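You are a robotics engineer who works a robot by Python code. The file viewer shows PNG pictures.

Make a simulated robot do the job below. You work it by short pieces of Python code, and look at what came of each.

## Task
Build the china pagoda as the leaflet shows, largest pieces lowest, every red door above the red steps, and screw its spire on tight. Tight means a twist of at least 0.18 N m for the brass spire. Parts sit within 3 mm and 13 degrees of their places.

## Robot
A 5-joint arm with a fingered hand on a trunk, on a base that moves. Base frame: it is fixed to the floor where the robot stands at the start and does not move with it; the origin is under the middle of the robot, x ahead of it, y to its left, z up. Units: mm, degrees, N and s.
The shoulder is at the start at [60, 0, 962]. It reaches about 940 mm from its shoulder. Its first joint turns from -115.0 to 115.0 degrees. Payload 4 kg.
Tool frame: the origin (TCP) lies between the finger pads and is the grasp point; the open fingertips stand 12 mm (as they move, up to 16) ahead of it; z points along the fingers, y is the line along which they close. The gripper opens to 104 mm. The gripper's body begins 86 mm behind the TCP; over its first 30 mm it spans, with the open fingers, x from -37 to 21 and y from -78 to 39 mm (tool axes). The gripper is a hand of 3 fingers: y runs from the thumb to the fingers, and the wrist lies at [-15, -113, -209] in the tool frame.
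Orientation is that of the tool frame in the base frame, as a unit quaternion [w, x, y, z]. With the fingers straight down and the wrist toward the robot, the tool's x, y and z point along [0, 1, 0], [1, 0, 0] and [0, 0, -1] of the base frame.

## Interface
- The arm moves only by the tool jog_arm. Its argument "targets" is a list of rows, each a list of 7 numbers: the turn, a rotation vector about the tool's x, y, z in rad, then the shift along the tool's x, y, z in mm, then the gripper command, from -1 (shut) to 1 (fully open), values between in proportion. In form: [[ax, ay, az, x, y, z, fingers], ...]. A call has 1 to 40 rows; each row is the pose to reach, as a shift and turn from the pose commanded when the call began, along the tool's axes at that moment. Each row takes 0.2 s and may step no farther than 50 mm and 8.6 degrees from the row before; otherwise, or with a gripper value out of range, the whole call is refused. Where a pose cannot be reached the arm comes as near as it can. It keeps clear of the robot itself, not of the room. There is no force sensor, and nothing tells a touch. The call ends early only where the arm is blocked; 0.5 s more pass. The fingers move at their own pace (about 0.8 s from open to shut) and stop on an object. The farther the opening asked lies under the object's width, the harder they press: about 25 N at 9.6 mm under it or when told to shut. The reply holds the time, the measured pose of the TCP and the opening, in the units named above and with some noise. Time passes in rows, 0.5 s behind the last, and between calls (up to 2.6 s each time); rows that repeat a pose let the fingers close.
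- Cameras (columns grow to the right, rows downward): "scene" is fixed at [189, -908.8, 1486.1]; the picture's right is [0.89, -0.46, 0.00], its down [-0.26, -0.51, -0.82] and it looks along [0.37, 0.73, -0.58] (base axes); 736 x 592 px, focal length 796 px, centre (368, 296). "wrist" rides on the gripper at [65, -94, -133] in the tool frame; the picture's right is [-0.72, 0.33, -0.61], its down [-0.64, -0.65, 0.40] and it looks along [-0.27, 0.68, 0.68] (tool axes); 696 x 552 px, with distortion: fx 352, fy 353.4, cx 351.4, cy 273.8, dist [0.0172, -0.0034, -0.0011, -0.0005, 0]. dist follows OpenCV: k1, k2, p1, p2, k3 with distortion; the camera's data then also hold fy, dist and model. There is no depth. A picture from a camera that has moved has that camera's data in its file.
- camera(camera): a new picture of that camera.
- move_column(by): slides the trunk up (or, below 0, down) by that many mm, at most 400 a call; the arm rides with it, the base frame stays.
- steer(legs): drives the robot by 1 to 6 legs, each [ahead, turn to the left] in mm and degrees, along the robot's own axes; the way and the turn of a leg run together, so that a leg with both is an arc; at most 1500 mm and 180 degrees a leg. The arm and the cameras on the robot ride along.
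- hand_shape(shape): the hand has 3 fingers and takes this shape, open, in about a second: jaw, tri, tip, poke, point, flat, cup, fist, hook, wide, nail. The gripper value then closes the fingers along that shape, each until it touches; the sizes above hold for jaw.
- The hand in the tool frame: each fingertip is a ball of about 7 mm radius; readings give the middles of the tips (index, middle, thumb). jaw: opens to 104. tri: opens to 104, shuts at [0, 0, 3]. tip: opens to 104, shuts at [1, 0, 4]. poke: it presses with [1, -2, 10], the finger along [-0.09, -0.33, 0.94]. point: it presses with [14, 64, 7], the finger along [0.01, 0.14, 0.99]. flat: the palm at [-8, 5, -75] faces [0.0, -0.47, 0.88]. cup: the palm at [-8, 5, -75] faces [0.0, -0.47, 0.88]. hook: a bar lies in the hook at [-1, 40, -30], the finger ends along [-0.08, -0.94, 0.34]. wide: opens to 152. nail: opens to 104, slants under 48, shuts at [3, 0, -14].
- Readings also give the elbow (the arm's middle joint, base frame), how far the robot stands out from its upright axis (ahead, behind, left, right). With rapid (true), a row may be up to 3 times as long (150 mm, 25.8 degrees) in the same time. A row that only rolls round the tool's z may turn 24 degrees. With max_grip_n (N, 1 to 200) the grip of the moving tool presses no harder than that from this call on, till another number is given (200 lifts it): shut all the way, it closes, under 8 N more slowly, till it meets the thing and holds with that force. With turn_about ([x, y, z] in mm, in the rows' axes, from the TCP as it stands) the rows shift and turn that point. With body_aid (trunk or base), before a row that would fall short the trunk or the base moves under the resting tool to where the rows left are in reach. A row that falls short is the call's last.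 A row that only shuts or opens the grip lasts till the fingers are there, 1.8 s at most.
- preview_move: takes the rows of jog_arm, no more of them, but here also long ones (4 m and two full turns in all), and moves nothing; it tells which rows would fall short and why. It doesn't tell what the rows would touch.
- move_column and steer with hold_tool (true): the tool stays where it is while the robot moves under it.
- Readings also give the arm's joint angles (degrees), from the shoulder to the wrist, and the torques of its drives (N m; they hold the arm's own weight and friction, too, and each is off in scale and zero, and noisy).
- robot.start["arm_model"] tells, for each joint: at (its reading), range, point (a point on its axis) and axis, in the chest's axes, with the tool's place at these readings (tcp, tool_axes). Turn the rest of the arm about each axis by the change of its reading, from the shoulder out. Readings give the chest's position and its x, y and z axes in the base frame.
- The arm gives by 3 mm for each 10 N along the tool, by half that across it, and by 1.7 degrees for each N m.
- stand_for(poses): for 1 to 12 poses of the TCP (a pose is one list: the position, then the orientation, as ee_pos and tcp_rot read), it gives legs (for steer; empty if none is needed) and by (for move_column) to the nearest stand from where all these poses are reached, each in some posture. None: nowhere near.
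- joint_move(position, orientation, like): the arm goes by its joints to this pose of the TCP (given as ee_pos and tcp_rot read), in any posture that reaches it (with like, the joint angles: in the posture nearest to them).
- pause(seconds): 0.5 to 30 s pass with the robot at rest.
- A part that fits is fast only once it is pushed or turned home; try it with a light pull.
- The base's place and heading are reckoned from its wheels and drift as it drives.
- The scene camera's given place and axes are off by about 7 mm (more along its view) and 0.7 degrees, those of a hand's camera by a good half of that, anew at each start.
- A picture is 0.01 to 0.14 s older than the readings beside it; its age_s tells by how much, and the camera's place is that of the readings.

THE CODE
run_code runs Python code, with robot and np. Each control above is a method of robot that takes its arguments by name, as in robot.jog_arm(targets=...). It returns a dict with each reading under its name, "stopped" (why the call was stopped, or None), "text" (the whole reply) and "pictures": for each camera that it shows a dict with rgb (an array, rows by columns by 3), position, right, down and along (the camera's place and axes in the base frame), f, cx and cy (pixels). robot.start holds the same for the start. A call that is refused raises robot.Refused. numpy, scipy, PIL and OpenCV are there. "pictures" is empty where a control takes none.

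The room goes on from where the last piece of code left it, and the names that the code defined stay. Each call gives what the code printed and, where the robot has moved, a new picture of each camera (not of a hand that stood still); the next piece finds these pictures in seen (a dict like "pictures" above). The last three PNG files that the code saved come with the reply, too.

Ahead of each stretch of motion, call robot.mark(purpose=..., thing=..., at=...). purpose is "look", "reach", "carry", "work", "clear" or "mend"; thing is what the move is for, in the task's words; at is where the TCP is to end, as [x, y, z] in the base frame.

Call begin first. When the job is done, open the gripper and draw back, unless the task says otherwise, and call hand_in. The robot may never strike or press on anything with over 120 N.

Request:
begin()

```text
The code runs in /workdir/runs/start0.
t: 0.0
ee_pos: [302.3, -574.5, 1020.0]
tcp_rot: [0.0, 0.983, 0.185, 0.002]
width: 103.5
shape: jaw
fingertips: [[5.7, 57.8, 2.7], [-11.8, 58.9, 4.8], [-0.1, -58.6, 1.6]]
joint angles: [68.5, 20.8, 0.0, 81.3, 0.0, 40.9, 0.2]
joint torques: [0.01, -16.11, 1.25, -8.24, -0.12, -0.62, 0.0]
elbow: [113.4, -144.2, 1266.7]
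trunk travel left (down, up): [-475.0, 515.0]
robot x, y, heading: [-3.4, 1.6, 0.3]
stands out: [340.0, 286.0, 326.0, 652.0]
chest position: [-0.1, -0.3, 961.8]
chest axes: [[1.0, 0.0, 0.0], [0.0, 1.0, 0.0001], [0.0, -0.0001, 1.0]]
at 0 s; pictures: scene, wrist
```

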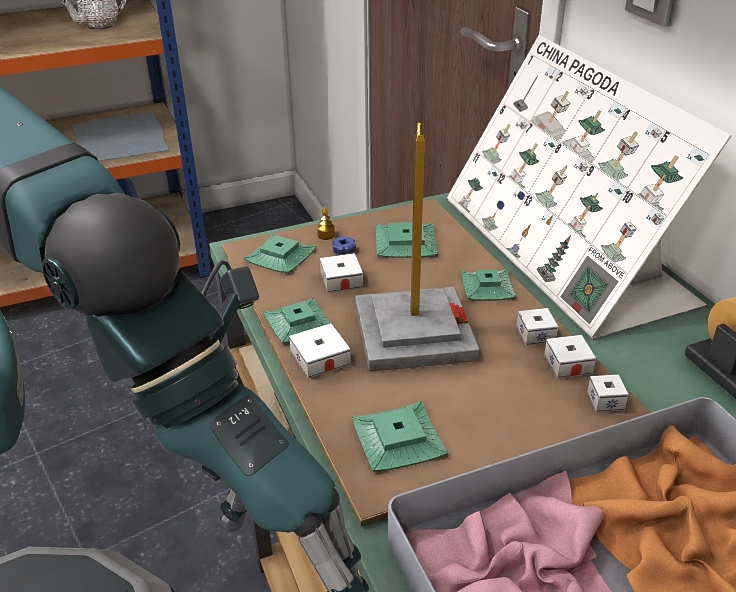

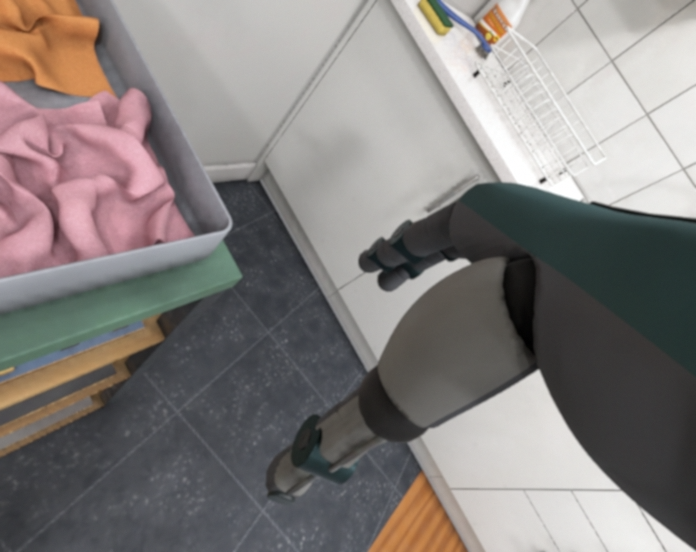

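```python
import json, numpy as np
from PIL import Image
s=robot.start
for k,v in s.items():
    if k not in('pictures',): print(k, ':', v)
for c,p in s['pictures'].items():
    print(c,{k:(v if k!='rgb' else v.shape) for k,v in p.items()})
im=Image.fromarray(s['pictures']['scene']['rgb'])
im.crop((430,20,736,350)).resize((306*4,330*4),Image.LANCZOS).save('leaf.png')
im.crop((220,180,660,490)).resize((440*3,310*3),Image.LANCZOS).save('parts.png')
```

```text
stopped : None
text : t: 0.0
ee_pos: [302.3, -574.5, 1020.0]
tcp_rot: [0.0, 0.983, 0.185, 0.002]
width: 103.5
shape: jaw
fingertips: [[5.7, 57.8, 2.7], [-11.8, 58.9, 4.8], [-0.1, -58.6, 1.6]]
joint angles: [68.5, 20.8, 0.0, 81.3, 0.0, 40.9, 0.2]
joint torques: [0.01, -16.11, 1.25, -8.24, -0.12, -0.62, 0.0]
elbow: [113.4, -144.2, 1266.7]
trunk travel left (down, up): [-475.0, 515.0]
robot x, y, heading: [-3.4, 1.6, 0.3]
stands out: [340.0, 286.0, 326.0, 652.0]
chest position: [-0.1, -0.3, 961.8]
chest axes: [[1.0, 0.0, 0.0], [0.0, 1.0, 0.0001], [0.0, -0.0001, 1.0]]
t : 0.0
ee_pos : [302.3, -574.5, 1020.0]
tcp_rot : [0.0, 0.983, 0.185, 0.002]
width : 103.5
shape : jaw
fingertips : [[5.7, 57.8, 2.7], [-11.8, 58.9, 4.8], [-0.1, -58.6, 1.6]]
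joint angles : [68.5, 20.8, 0.0, 81.3, 0.0, 40.9, 0.2]
joint torques : [0.01, -16.11, 1.25, -8.24, -0.12, -0.62, 0.0]
elbow : [113.4, -144.2, 1266.7]
trunk travel left (down, up) : [-475.0, 515.0]
robot x, y, heading : [-3.4, 1.6, 0.3]
stands out : [340.0, 286.0, 326.0, 652.0]
chest position : [-0.1, -0.3, 961.8]
chest axes : [[1.0, 0.0, 0.0], [0.0, 1.0, 0.0001], [0.0, -0.0001, 1.0]]
arm_model : {'at': [68.49, 20.76, 0.0, 81.29, 0.0, 40.95, 0.22], 'range': [[-112.0, 112.0], [-18.0, 155.0], [0.0, 0.0], [2.0, 147.0], [0.0, 0.0], [-115.0, 115.0], [-172.0, 172.0]], 'point': [[60.0, 0.1, -99.9], [60.0, 0.1, 0.1], [73.2, -33.5, 95.3], [116.9, -144.3, 304.2], [160.5, -254.8, 317.0], [247.0, -474.2, 266.7], [262.4, -513.4, 210.8]], 'axis': [[0.0, -0.0001, -1.0], [0.9303, 0.3667, 0.0], [0.0, 0.0, 0.0], [0.9303, 0.3667, 0.0], [0.0, 0.0, 0.0], [0.9303, 0.3667, 0.0], [0.2207, -0.56, -0.7985]], 'slides': [False, False, False, False, False, False, False], 'tcp': [302.8, -574.3, 57.6], 'tool_axes': [[0.9315, 0.3638, 0.0023], [0.3638, -0.9315, 0.0002], [0.0022, 0.0007, -1.0]]}
scene {'position': array([ 189. , -908.8, 1486.1]), 'right': array([ 0.8886, -0.4587,  0.    ]), 'down': array([-0.2648, -0.5129, -0.8166]), 'along': array([ 0.3746,  0.7256, -0.5772]), 'f': 796.1, 'cx': 368.0, 'cy': 296.0, 'age_s': 0.048, 'rgb': (592, 736, 3)}
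wrist {'position': array([ 328.8, -463. , 1152.6]), 'right': array([-0.5533, -0.5648,  0.6122]), 'down': array([-0.8329,  0.3757, -0.4063]), 'along': array([-6.000e-04, -7.348e-01, -6.783e-01]), 'f': 352.0, 'cx': 351.4, 'cy': 273.8, 'fy': 353.4, 'dist': array([ 0.0172, -0.0034, -0.0011, -0.0005,  0.    ]), 'model': 'radial', 'age_s': 0.032, 'rgb': (552, 696, 3)}
at 0 s; pictures: leaf.png, parts.png
```

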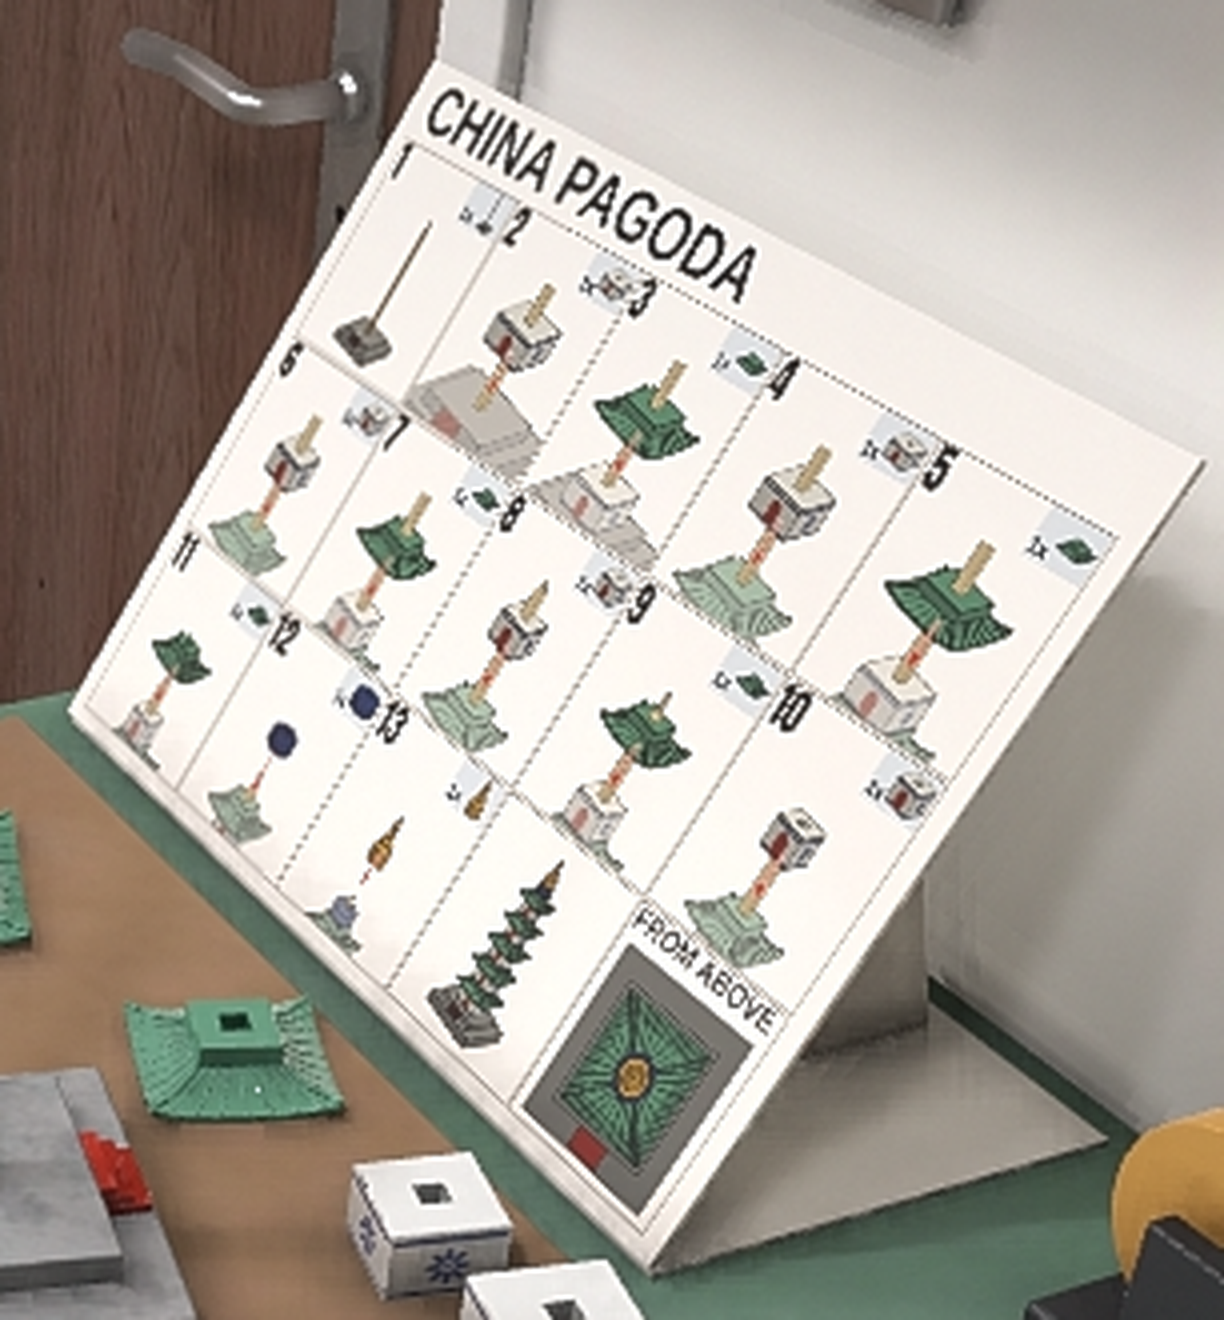

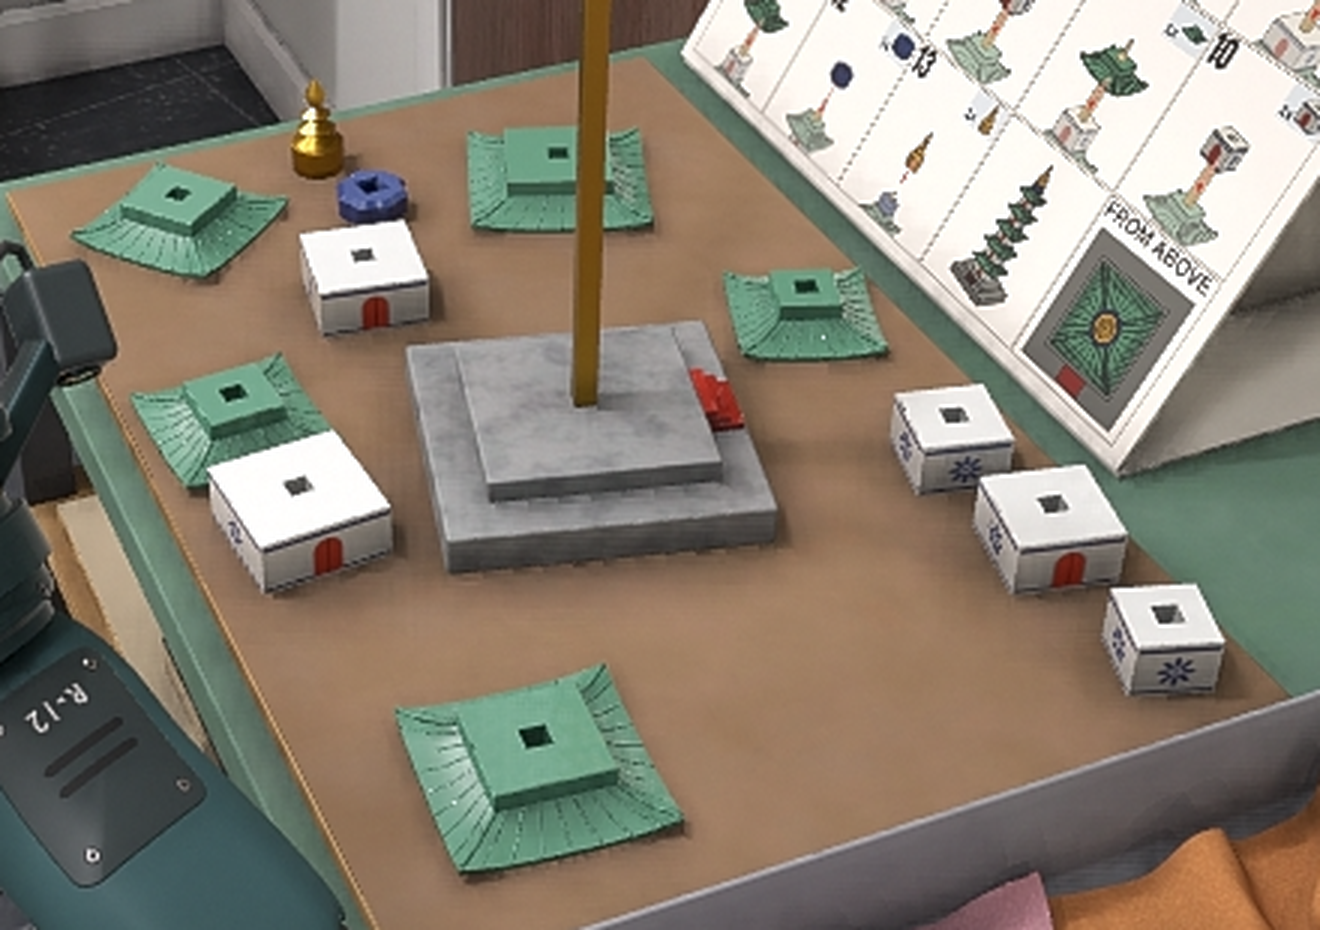

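```python
import cv2, time
from scipy.spatial.transform import Rotation as Rot
from scipy.optimize import least_squares
from PIL import ImageDraw
np.set_printoptions(precision=2,suppress=True,linewidth=160)
def avg(cam,n=6):
    rs=[robot.camera(camera=cam) for i in range(n)]
    ps=[r['pictures'][cam] for r in rs]
    p=dict(ps[-1]); p['rgb']=np.mean([q['rgb'].astype(np.float32) for q in ps],0)
    for k in('position','right','down','along'): p[k]=np.mean([q[k] for q in ps],0)
    p['reads']=rs
    return p
def camR(p):
    R=np.array([p['right'],p['down'],p['along']],float).T
    u,s_,vt=np.linalg.svd(R); return u@vt
def Kd(p):
    K=np.array([[p['f'],0,p['cx']],[0,p.get('fy',p['f']),p['cy']],[0,0,1.]])
    return K,np.array(p.get('dist',np.zeros(5)),float)
def ray(p,uv):
    K,d=Kd(p); uv=np.array(uv,float).reshape(-1,1,2)
    n=cv2.undistortPoints(uv,K,d).reshape(-1,2)
    v=np.c_[n,np.ones(len(n))]@camR(p).T
    return v/np.linalg.norm(v,axis=1)[:,None]
def onz(p,uv,z):
    v=ray(p,uv); o=np.array(p['position'])
    return o+v*((z-o[2])/v[:,2])[:,None]
def proj(p,P):
    P=np.array(P,float).reshape(-1,3); c=(P-p['position'])@camR(p)
    K,d=Kd(p); x=c[:,0]/c[:,2]; y=c[:,1]/c[:,2]; r2=x*x+y*y
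    f=1+d[0]*r2+d[1]*r2*r2+d[4]*r2**3
    xd=x*f+2*d[2]*x*y+d[3]*(r2+2*x*x); yd=y*f+d[2]*(r2+2*y*y)+2*d[3]*x*y
    return np.c_[K[0,0]*xd+K[0,2],K[1,1]*yd+K[1,2]]
def crop(p,box,sc,name=None,grid=10,gam=1.0):
    a=p['rgb'] if isinstance(p,dict) else p
    a=np.clip(255*(np.clip(a,0,255)/255.)**gam,0,255).astype(np.uint8)
    x0,y0,x1,y1=[int(b) for b in box]
    im=Image.fromarray(a).crop((x0,y0,x1,y1)).resize((int((x1-x0)*sc),int((y1-y0)*sc)),Image.BICUBIC)
    d=ImageDraw.Draw(im)
    if grid:
        for x in range(-(-x0//grid)*grid,x1,grid):
            X=(x-x0+.5)*sc; d.line([X,0,X,8],fill=(255,255,0)); d.text((X+2,8),str(x),fill=(255,255,0))
        for y in range(-(-y0//grid)*grid,y1,grid):
            Y=(y-y0+.5)*sc; d.line([0,Y,8,Y],fill=(255,255,0)); d.text((10,Y-5),str(y),fill=(255,255,0))
    if name: im.save(name)
    return im
t0=time.time()
S0=avg('scene',8); W0=avg('wrist',4)
print(time.time()-t0, S0['reads'][-1]['text'])
# table front edge from both cameras
def plane(p,a,b):
    v=ray(p,[a,b]); n=np.cross(v[0],v[1]); n/=np.linalg.norm(n); return n,n@p['position']
n1,d1=plane(S0,(211,244),(366,566)); n2,d2=plane(W0,(0,365),(241,278))
for y in(-600,-400,-200,0,200):
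    A=np.array([[n1[0],n1[2]],[n2[0],n2[2]]]); b=np.array([d1-n1[1]*y,d2-n2[1]*y]); print(y,np.linalg.solve(A,b))
crop(S0,(385,110,455,200),12,'rod.png')
crop(S0,(235,195,385,305),8,'a.png')
crop(S0,(335,385,465,485),9,'b.png')
```

```text
10.037219047546387 taken
-600 [385.66 868.22]
-400 [416.39 818.35]
-200 [447.13 768.49]
0 [477.87 718.62]
200 [508.6  668.76]
at 0 s; pictures: rod.png, a.png, b.png
```

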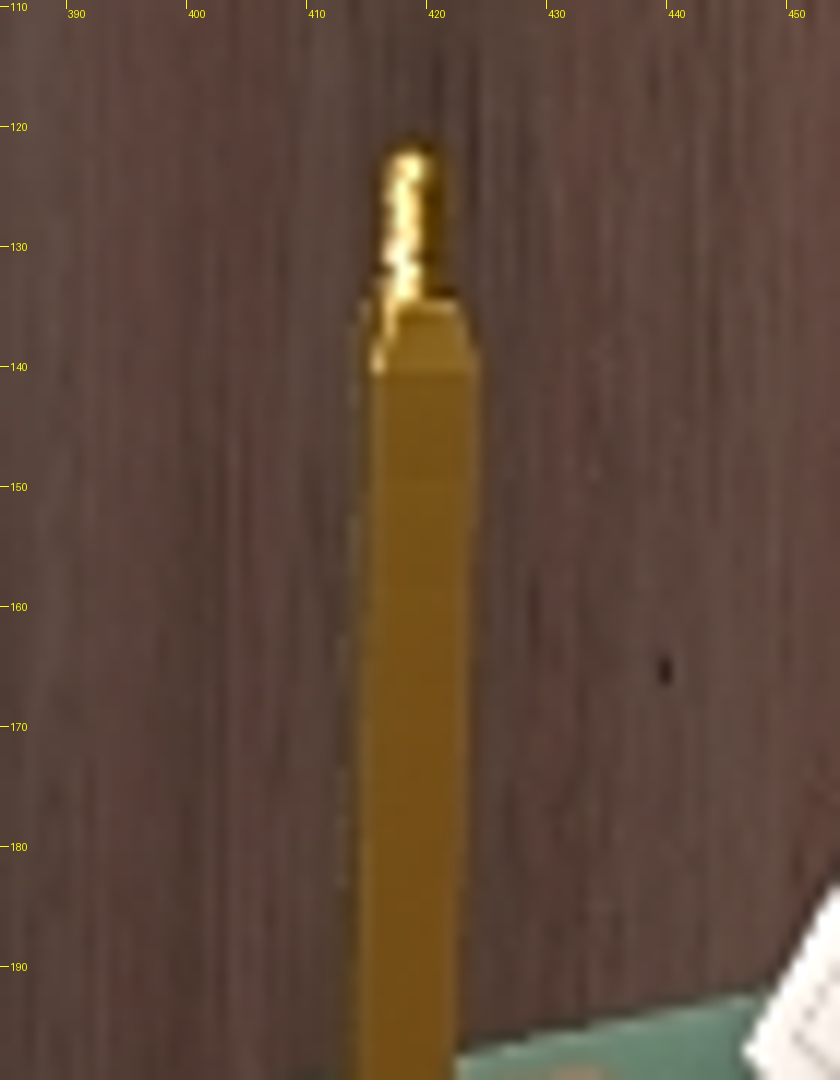

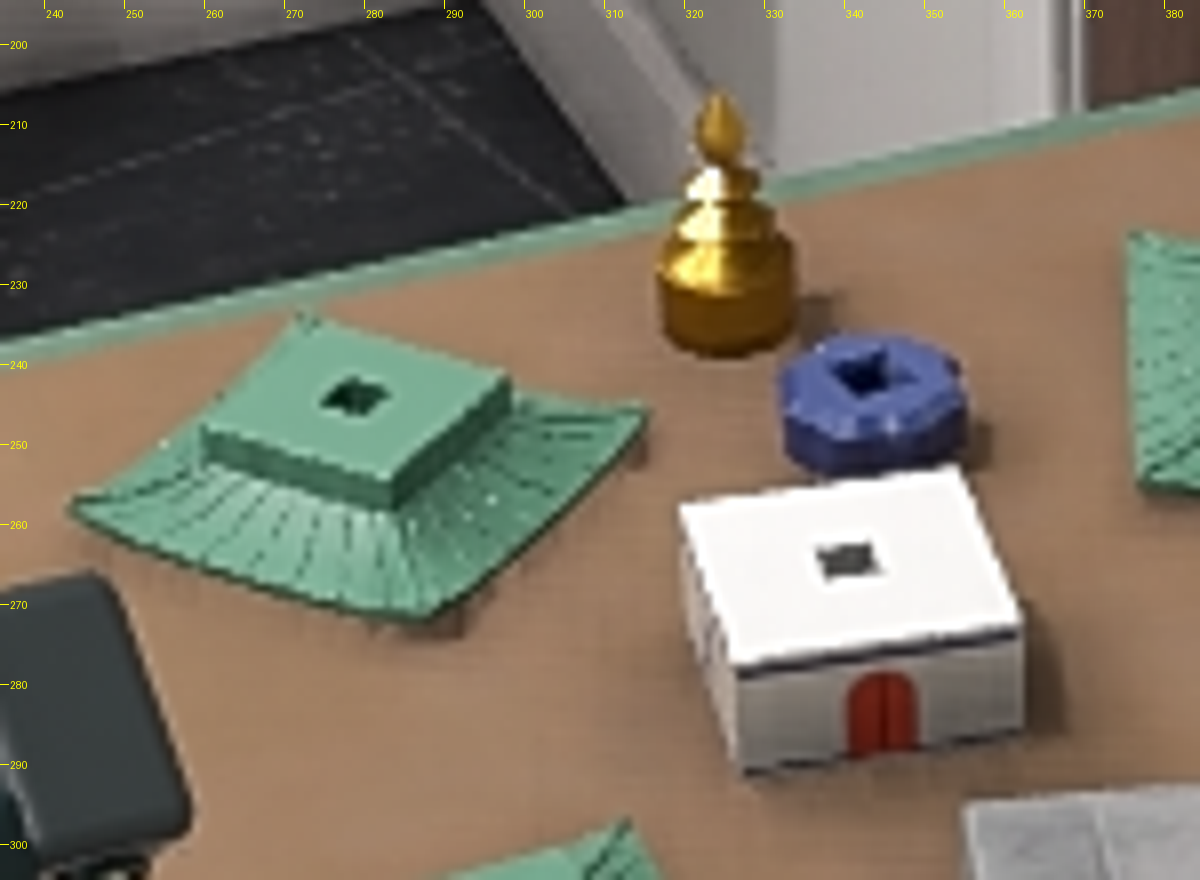

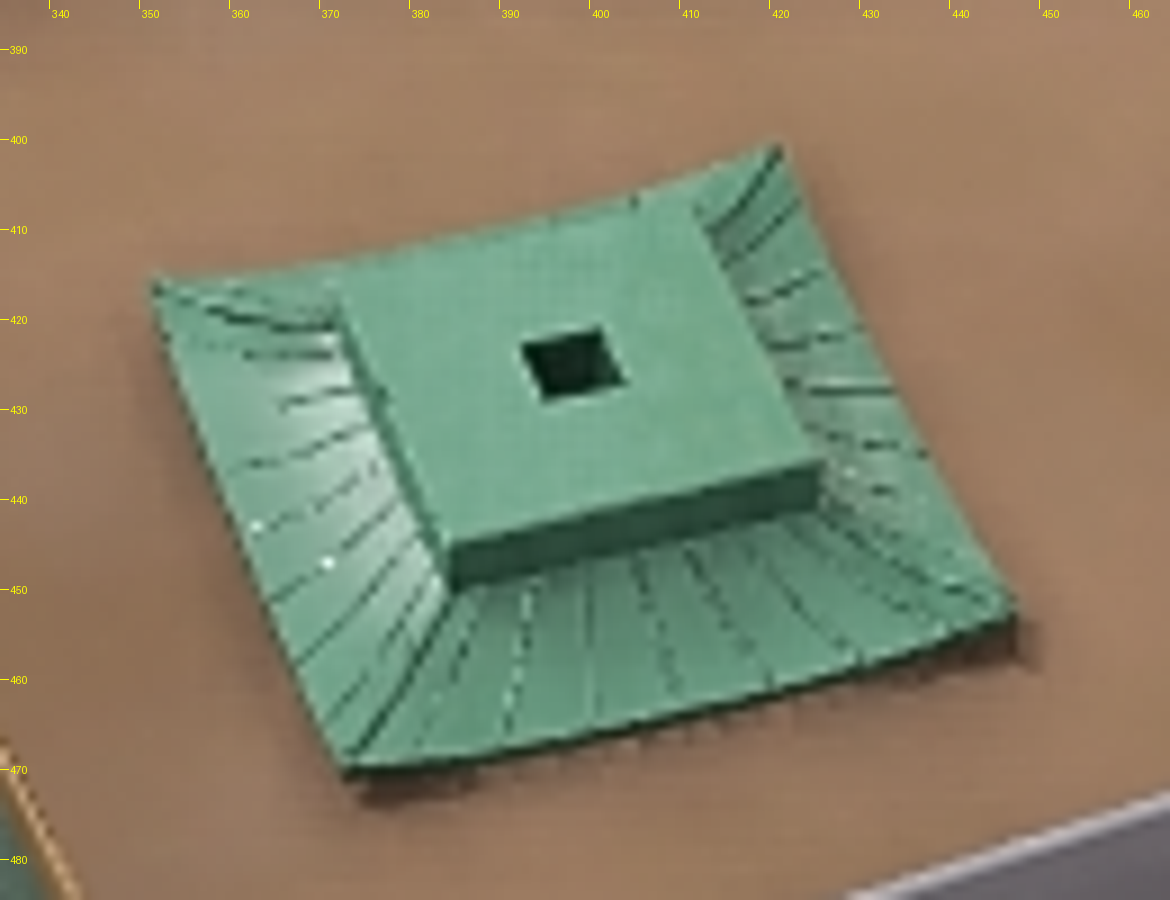

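```python
crop(S0,(370,380,736,592),3.5,'a.png',grid=20)
crop(W0,(0,0,280,420),3.2,'b.png',grid=20)
crop(S0,(0,150,400,592),2.8,'c.png',grid=20,gam=0.6)
```

```text
at 0 s; pictures: a.png, b.png, c.png
```

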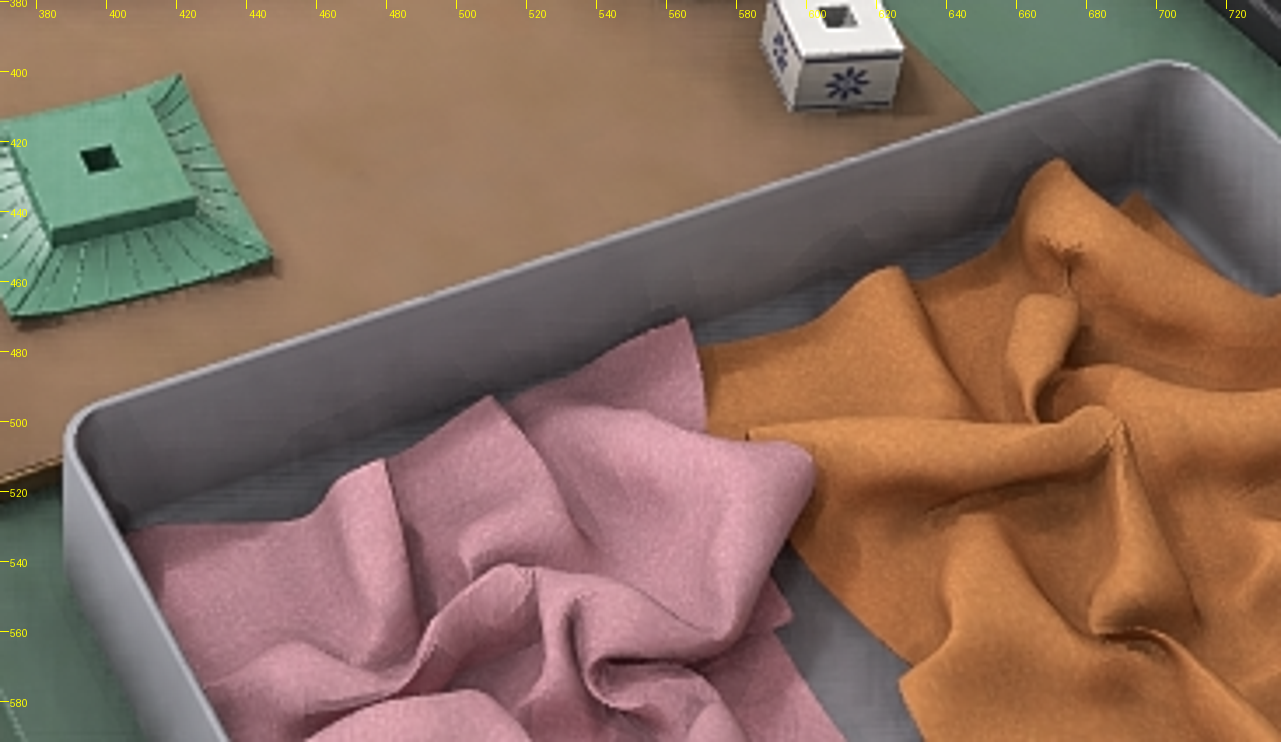

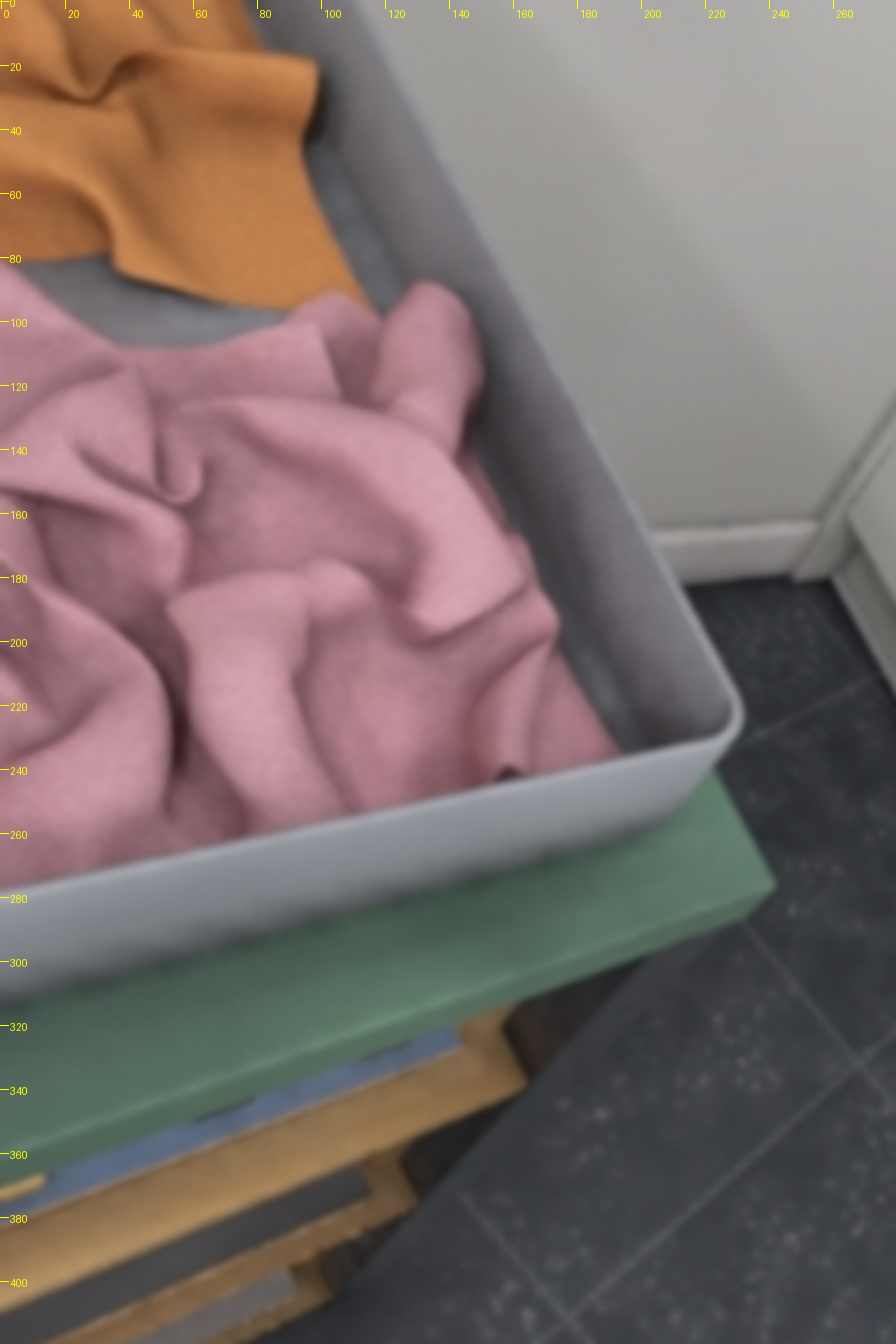

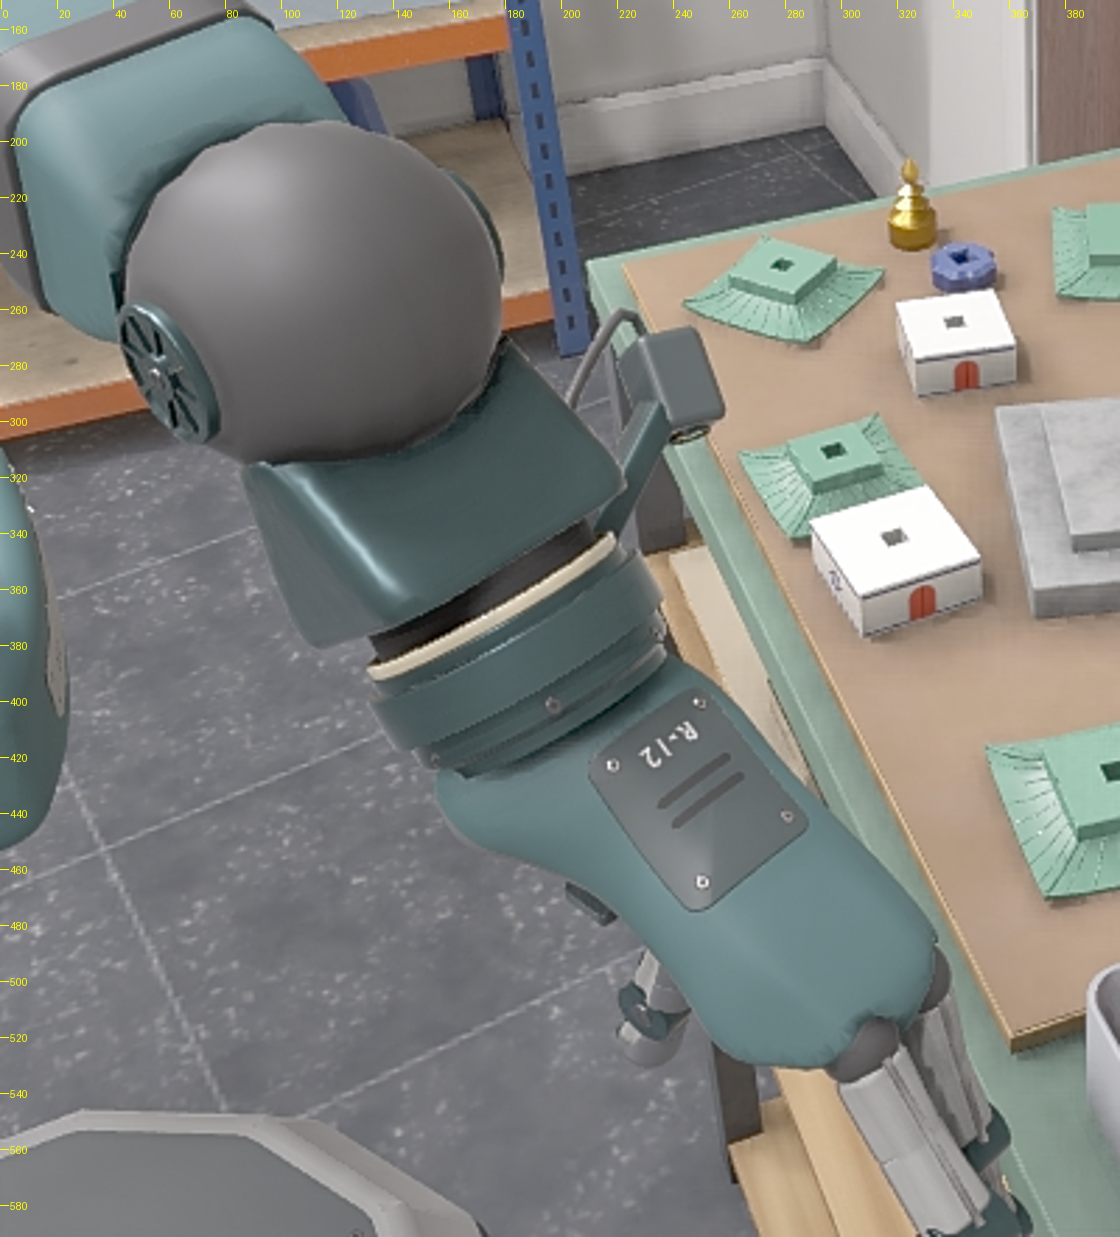

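```python
def tri(obs):
    A=np.zeros((3,3)); b=np.zeros(3)
    for p,uv in obs:
        v=ray(p,uv)[0]; M=np.eye(3)-np.outer(v,v); A+=M; b+=M@p['position']
    X=np.linalg.solve(A,b)
    return X,[np.round(proj(p,X)[0]-uv,1) for p,uv in obs]
print(tri([(S0,(627,574)),(W0,(35,83))]))
print(tri([(S0,(685,561)),(W0,(28,30))]))
print(tri([(S0,(545,582)),(W0,(57,157))]))
for z in (800,820,840,860,880):
    print(z,'table edge scene',onz(S0,[(209,242.5),(372,575)],z)[:,:2].ravel(),'wrist',onz(W0,[(0,359),(242,276)],z)[:,:2].ravel())
print('floor: shelf foot',onz(S0,[(205,277),(0,320),(295,195),(312,220)],0))
print('wrist floor',onz(W0,[(215,182),(260,180),(330,295),(420,470)],0))
print('table leg', onz(S0,[(235,345),(262,560)],100))
print('base', onz(S0,[(30,548),(95,550),(170,590)],300))
```

```text
(array([ 628.05, -604.04,  826.69]), [array([ 1.1, -1.7]), array([1.5, 2.4])])
(array([ 681.25, -622.72,  834.37]), [array([ 0.3, -0.6]), array([0.5, 0.8])])
(array([ 546.18, -580.5 ,  836.44]), [array([ 0.7, -0.9]), array([0.8, 1.3])])
800 table edge scene [ 471.29  209.93  416.47 -476.86] wrist [ 417.06 -485.94  395.94 -688.64]
820 table edge scene [ 463.06  177.32  409.84 -489.45] wrist [ 412.06 -484.64  392.13 -675.84]
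840 table edge scene [ 454.83  144.71  403.21 -502.04] wrist [ 407.05 -483.34  388.32 -663.04]
860 table edge scene [ 446.6   112.1   396.58 -514.63] wrist [ 402.04 -482.04  384.51 -650.24]
880 table edge scene [ 438.37   79.48  389.95 -527.22] wrist [ 397.04 -480.74  380.7  -637.45]
floor: shelf foot [[ 719.17 1307.54   -0.  ]
 [  79.99 1368.39    0.  ]
 [1214.12 1704.2     0.  ]
 [1193.19 1492.88    0.  ]]
wrist floor [[  938.3  -1337.32     0.  ]
 [  902.33 -1550.26     0.  ]
 [  302.48 -1519.01     0.  ]
 [ -507.42 -1398.73     0.  ]]
table leg [[652.54 793.65 100.  ]
 [464.36  99.06 100.  ]]
base [[ 66.24 167.05 300.  ]
 [168.32 109.56 300.  ]
 [264.32 -31.1  300.  ]]
at 0 s; pictures: none, as the robot has not moved
```

```python
crop(S0,(345,275,495,385),8,'a.png')
crop(S0,(505,300,640,420),8,'b.png')
crop(S0,(255,290,365,385),10,'c.png')
```

```text
at 0 s; pictures: a.png, b.png, c.png
```

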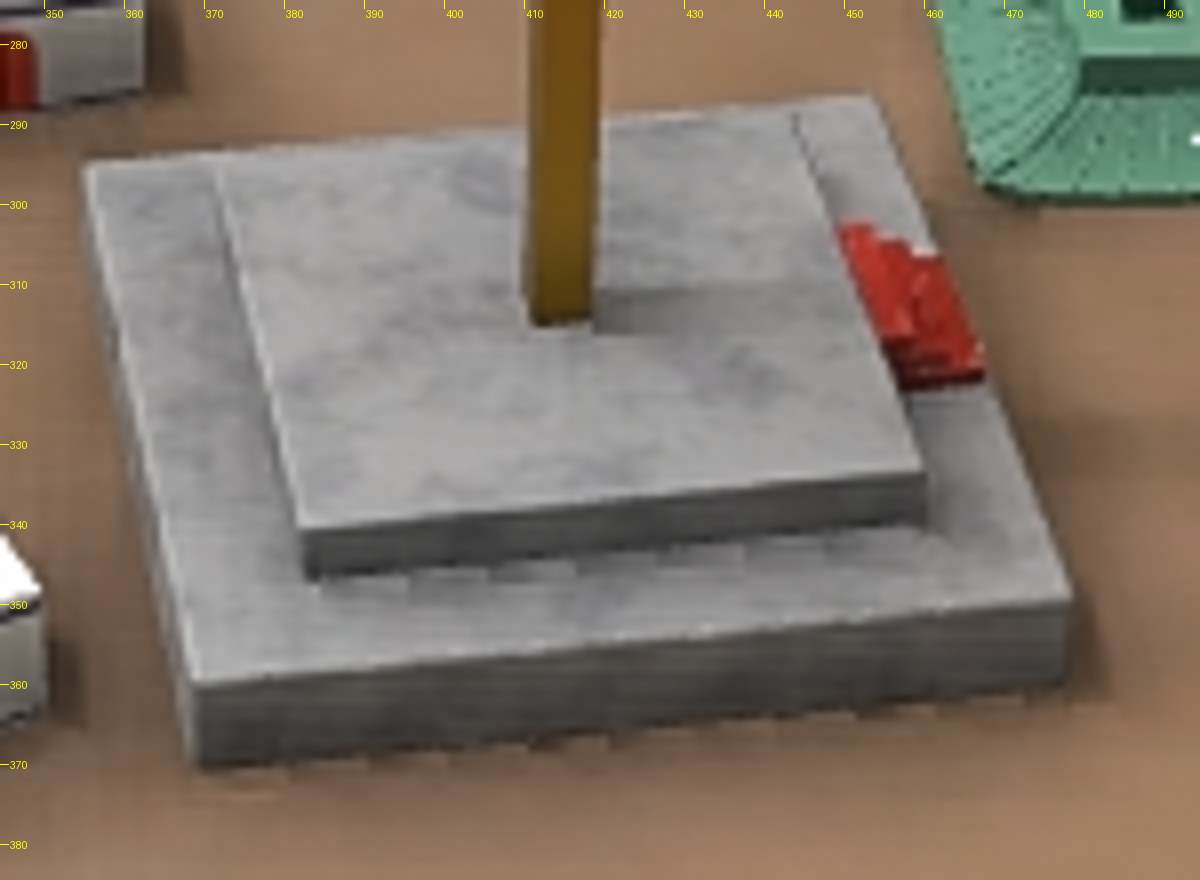

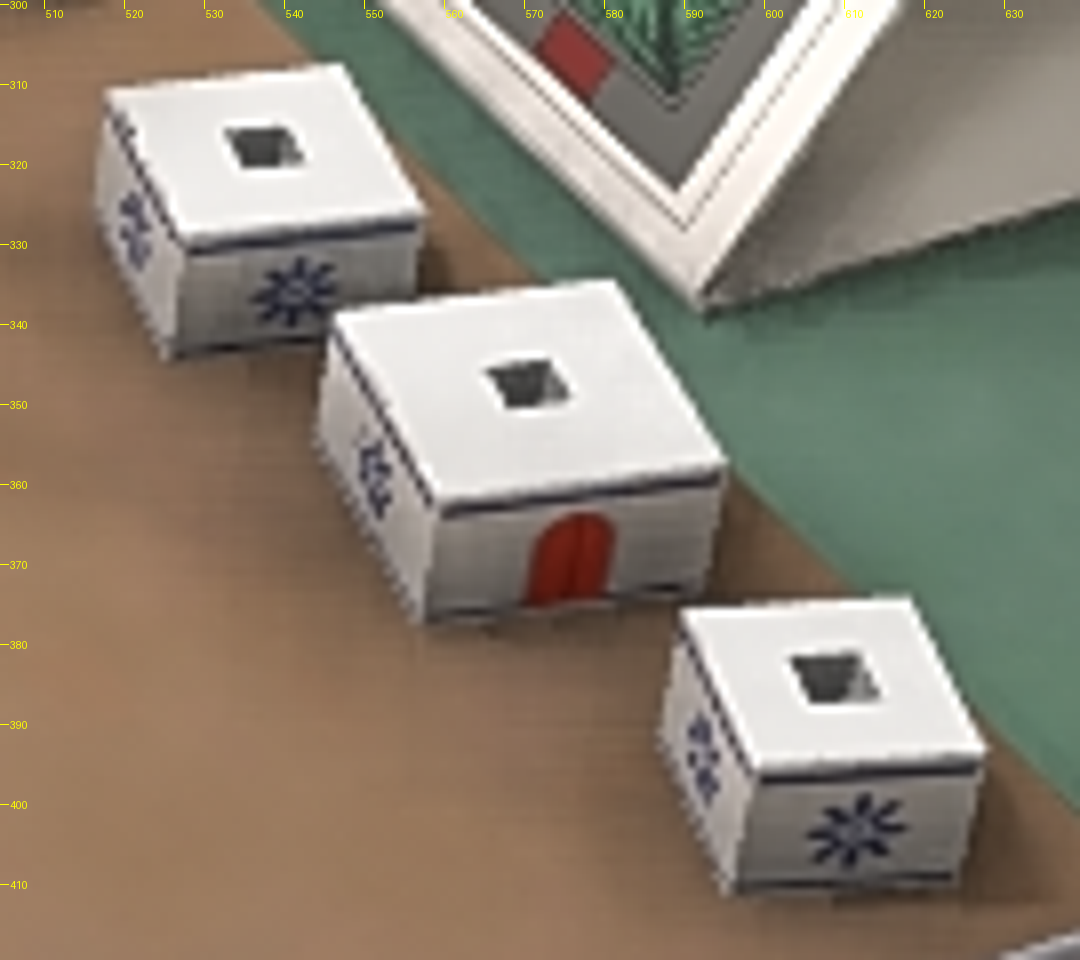

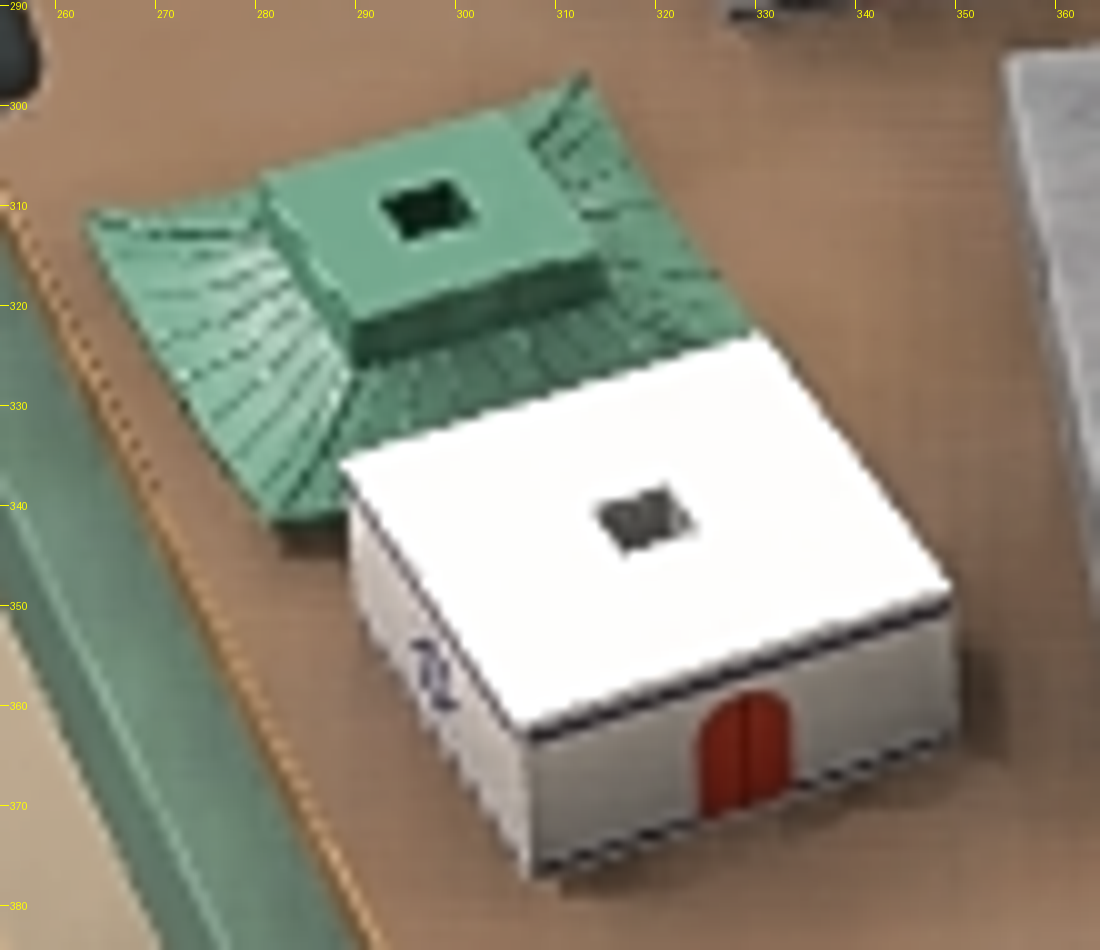

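```python
crop(S0,(365,210,525,310),8,'a.png')
src=np.float32([(540.5,35.5),(731,135),(593.5,337.5),(447.5,199.5)]); dst=np.float32([(0,0),(1400,0),(1400,1100),(0,1100)])
H=cv2.getPerspectiveTransform(src,dst)
Image.fromarray(np.clip(cv2.warpPerspective(S0['rgb'],H,(1400,1100),flags=cv2.INTER_CUBIC),0,255).astype(np.uint8)).save('b.png')
```

```text
at 0 s; pictures: a.png, b.png
```

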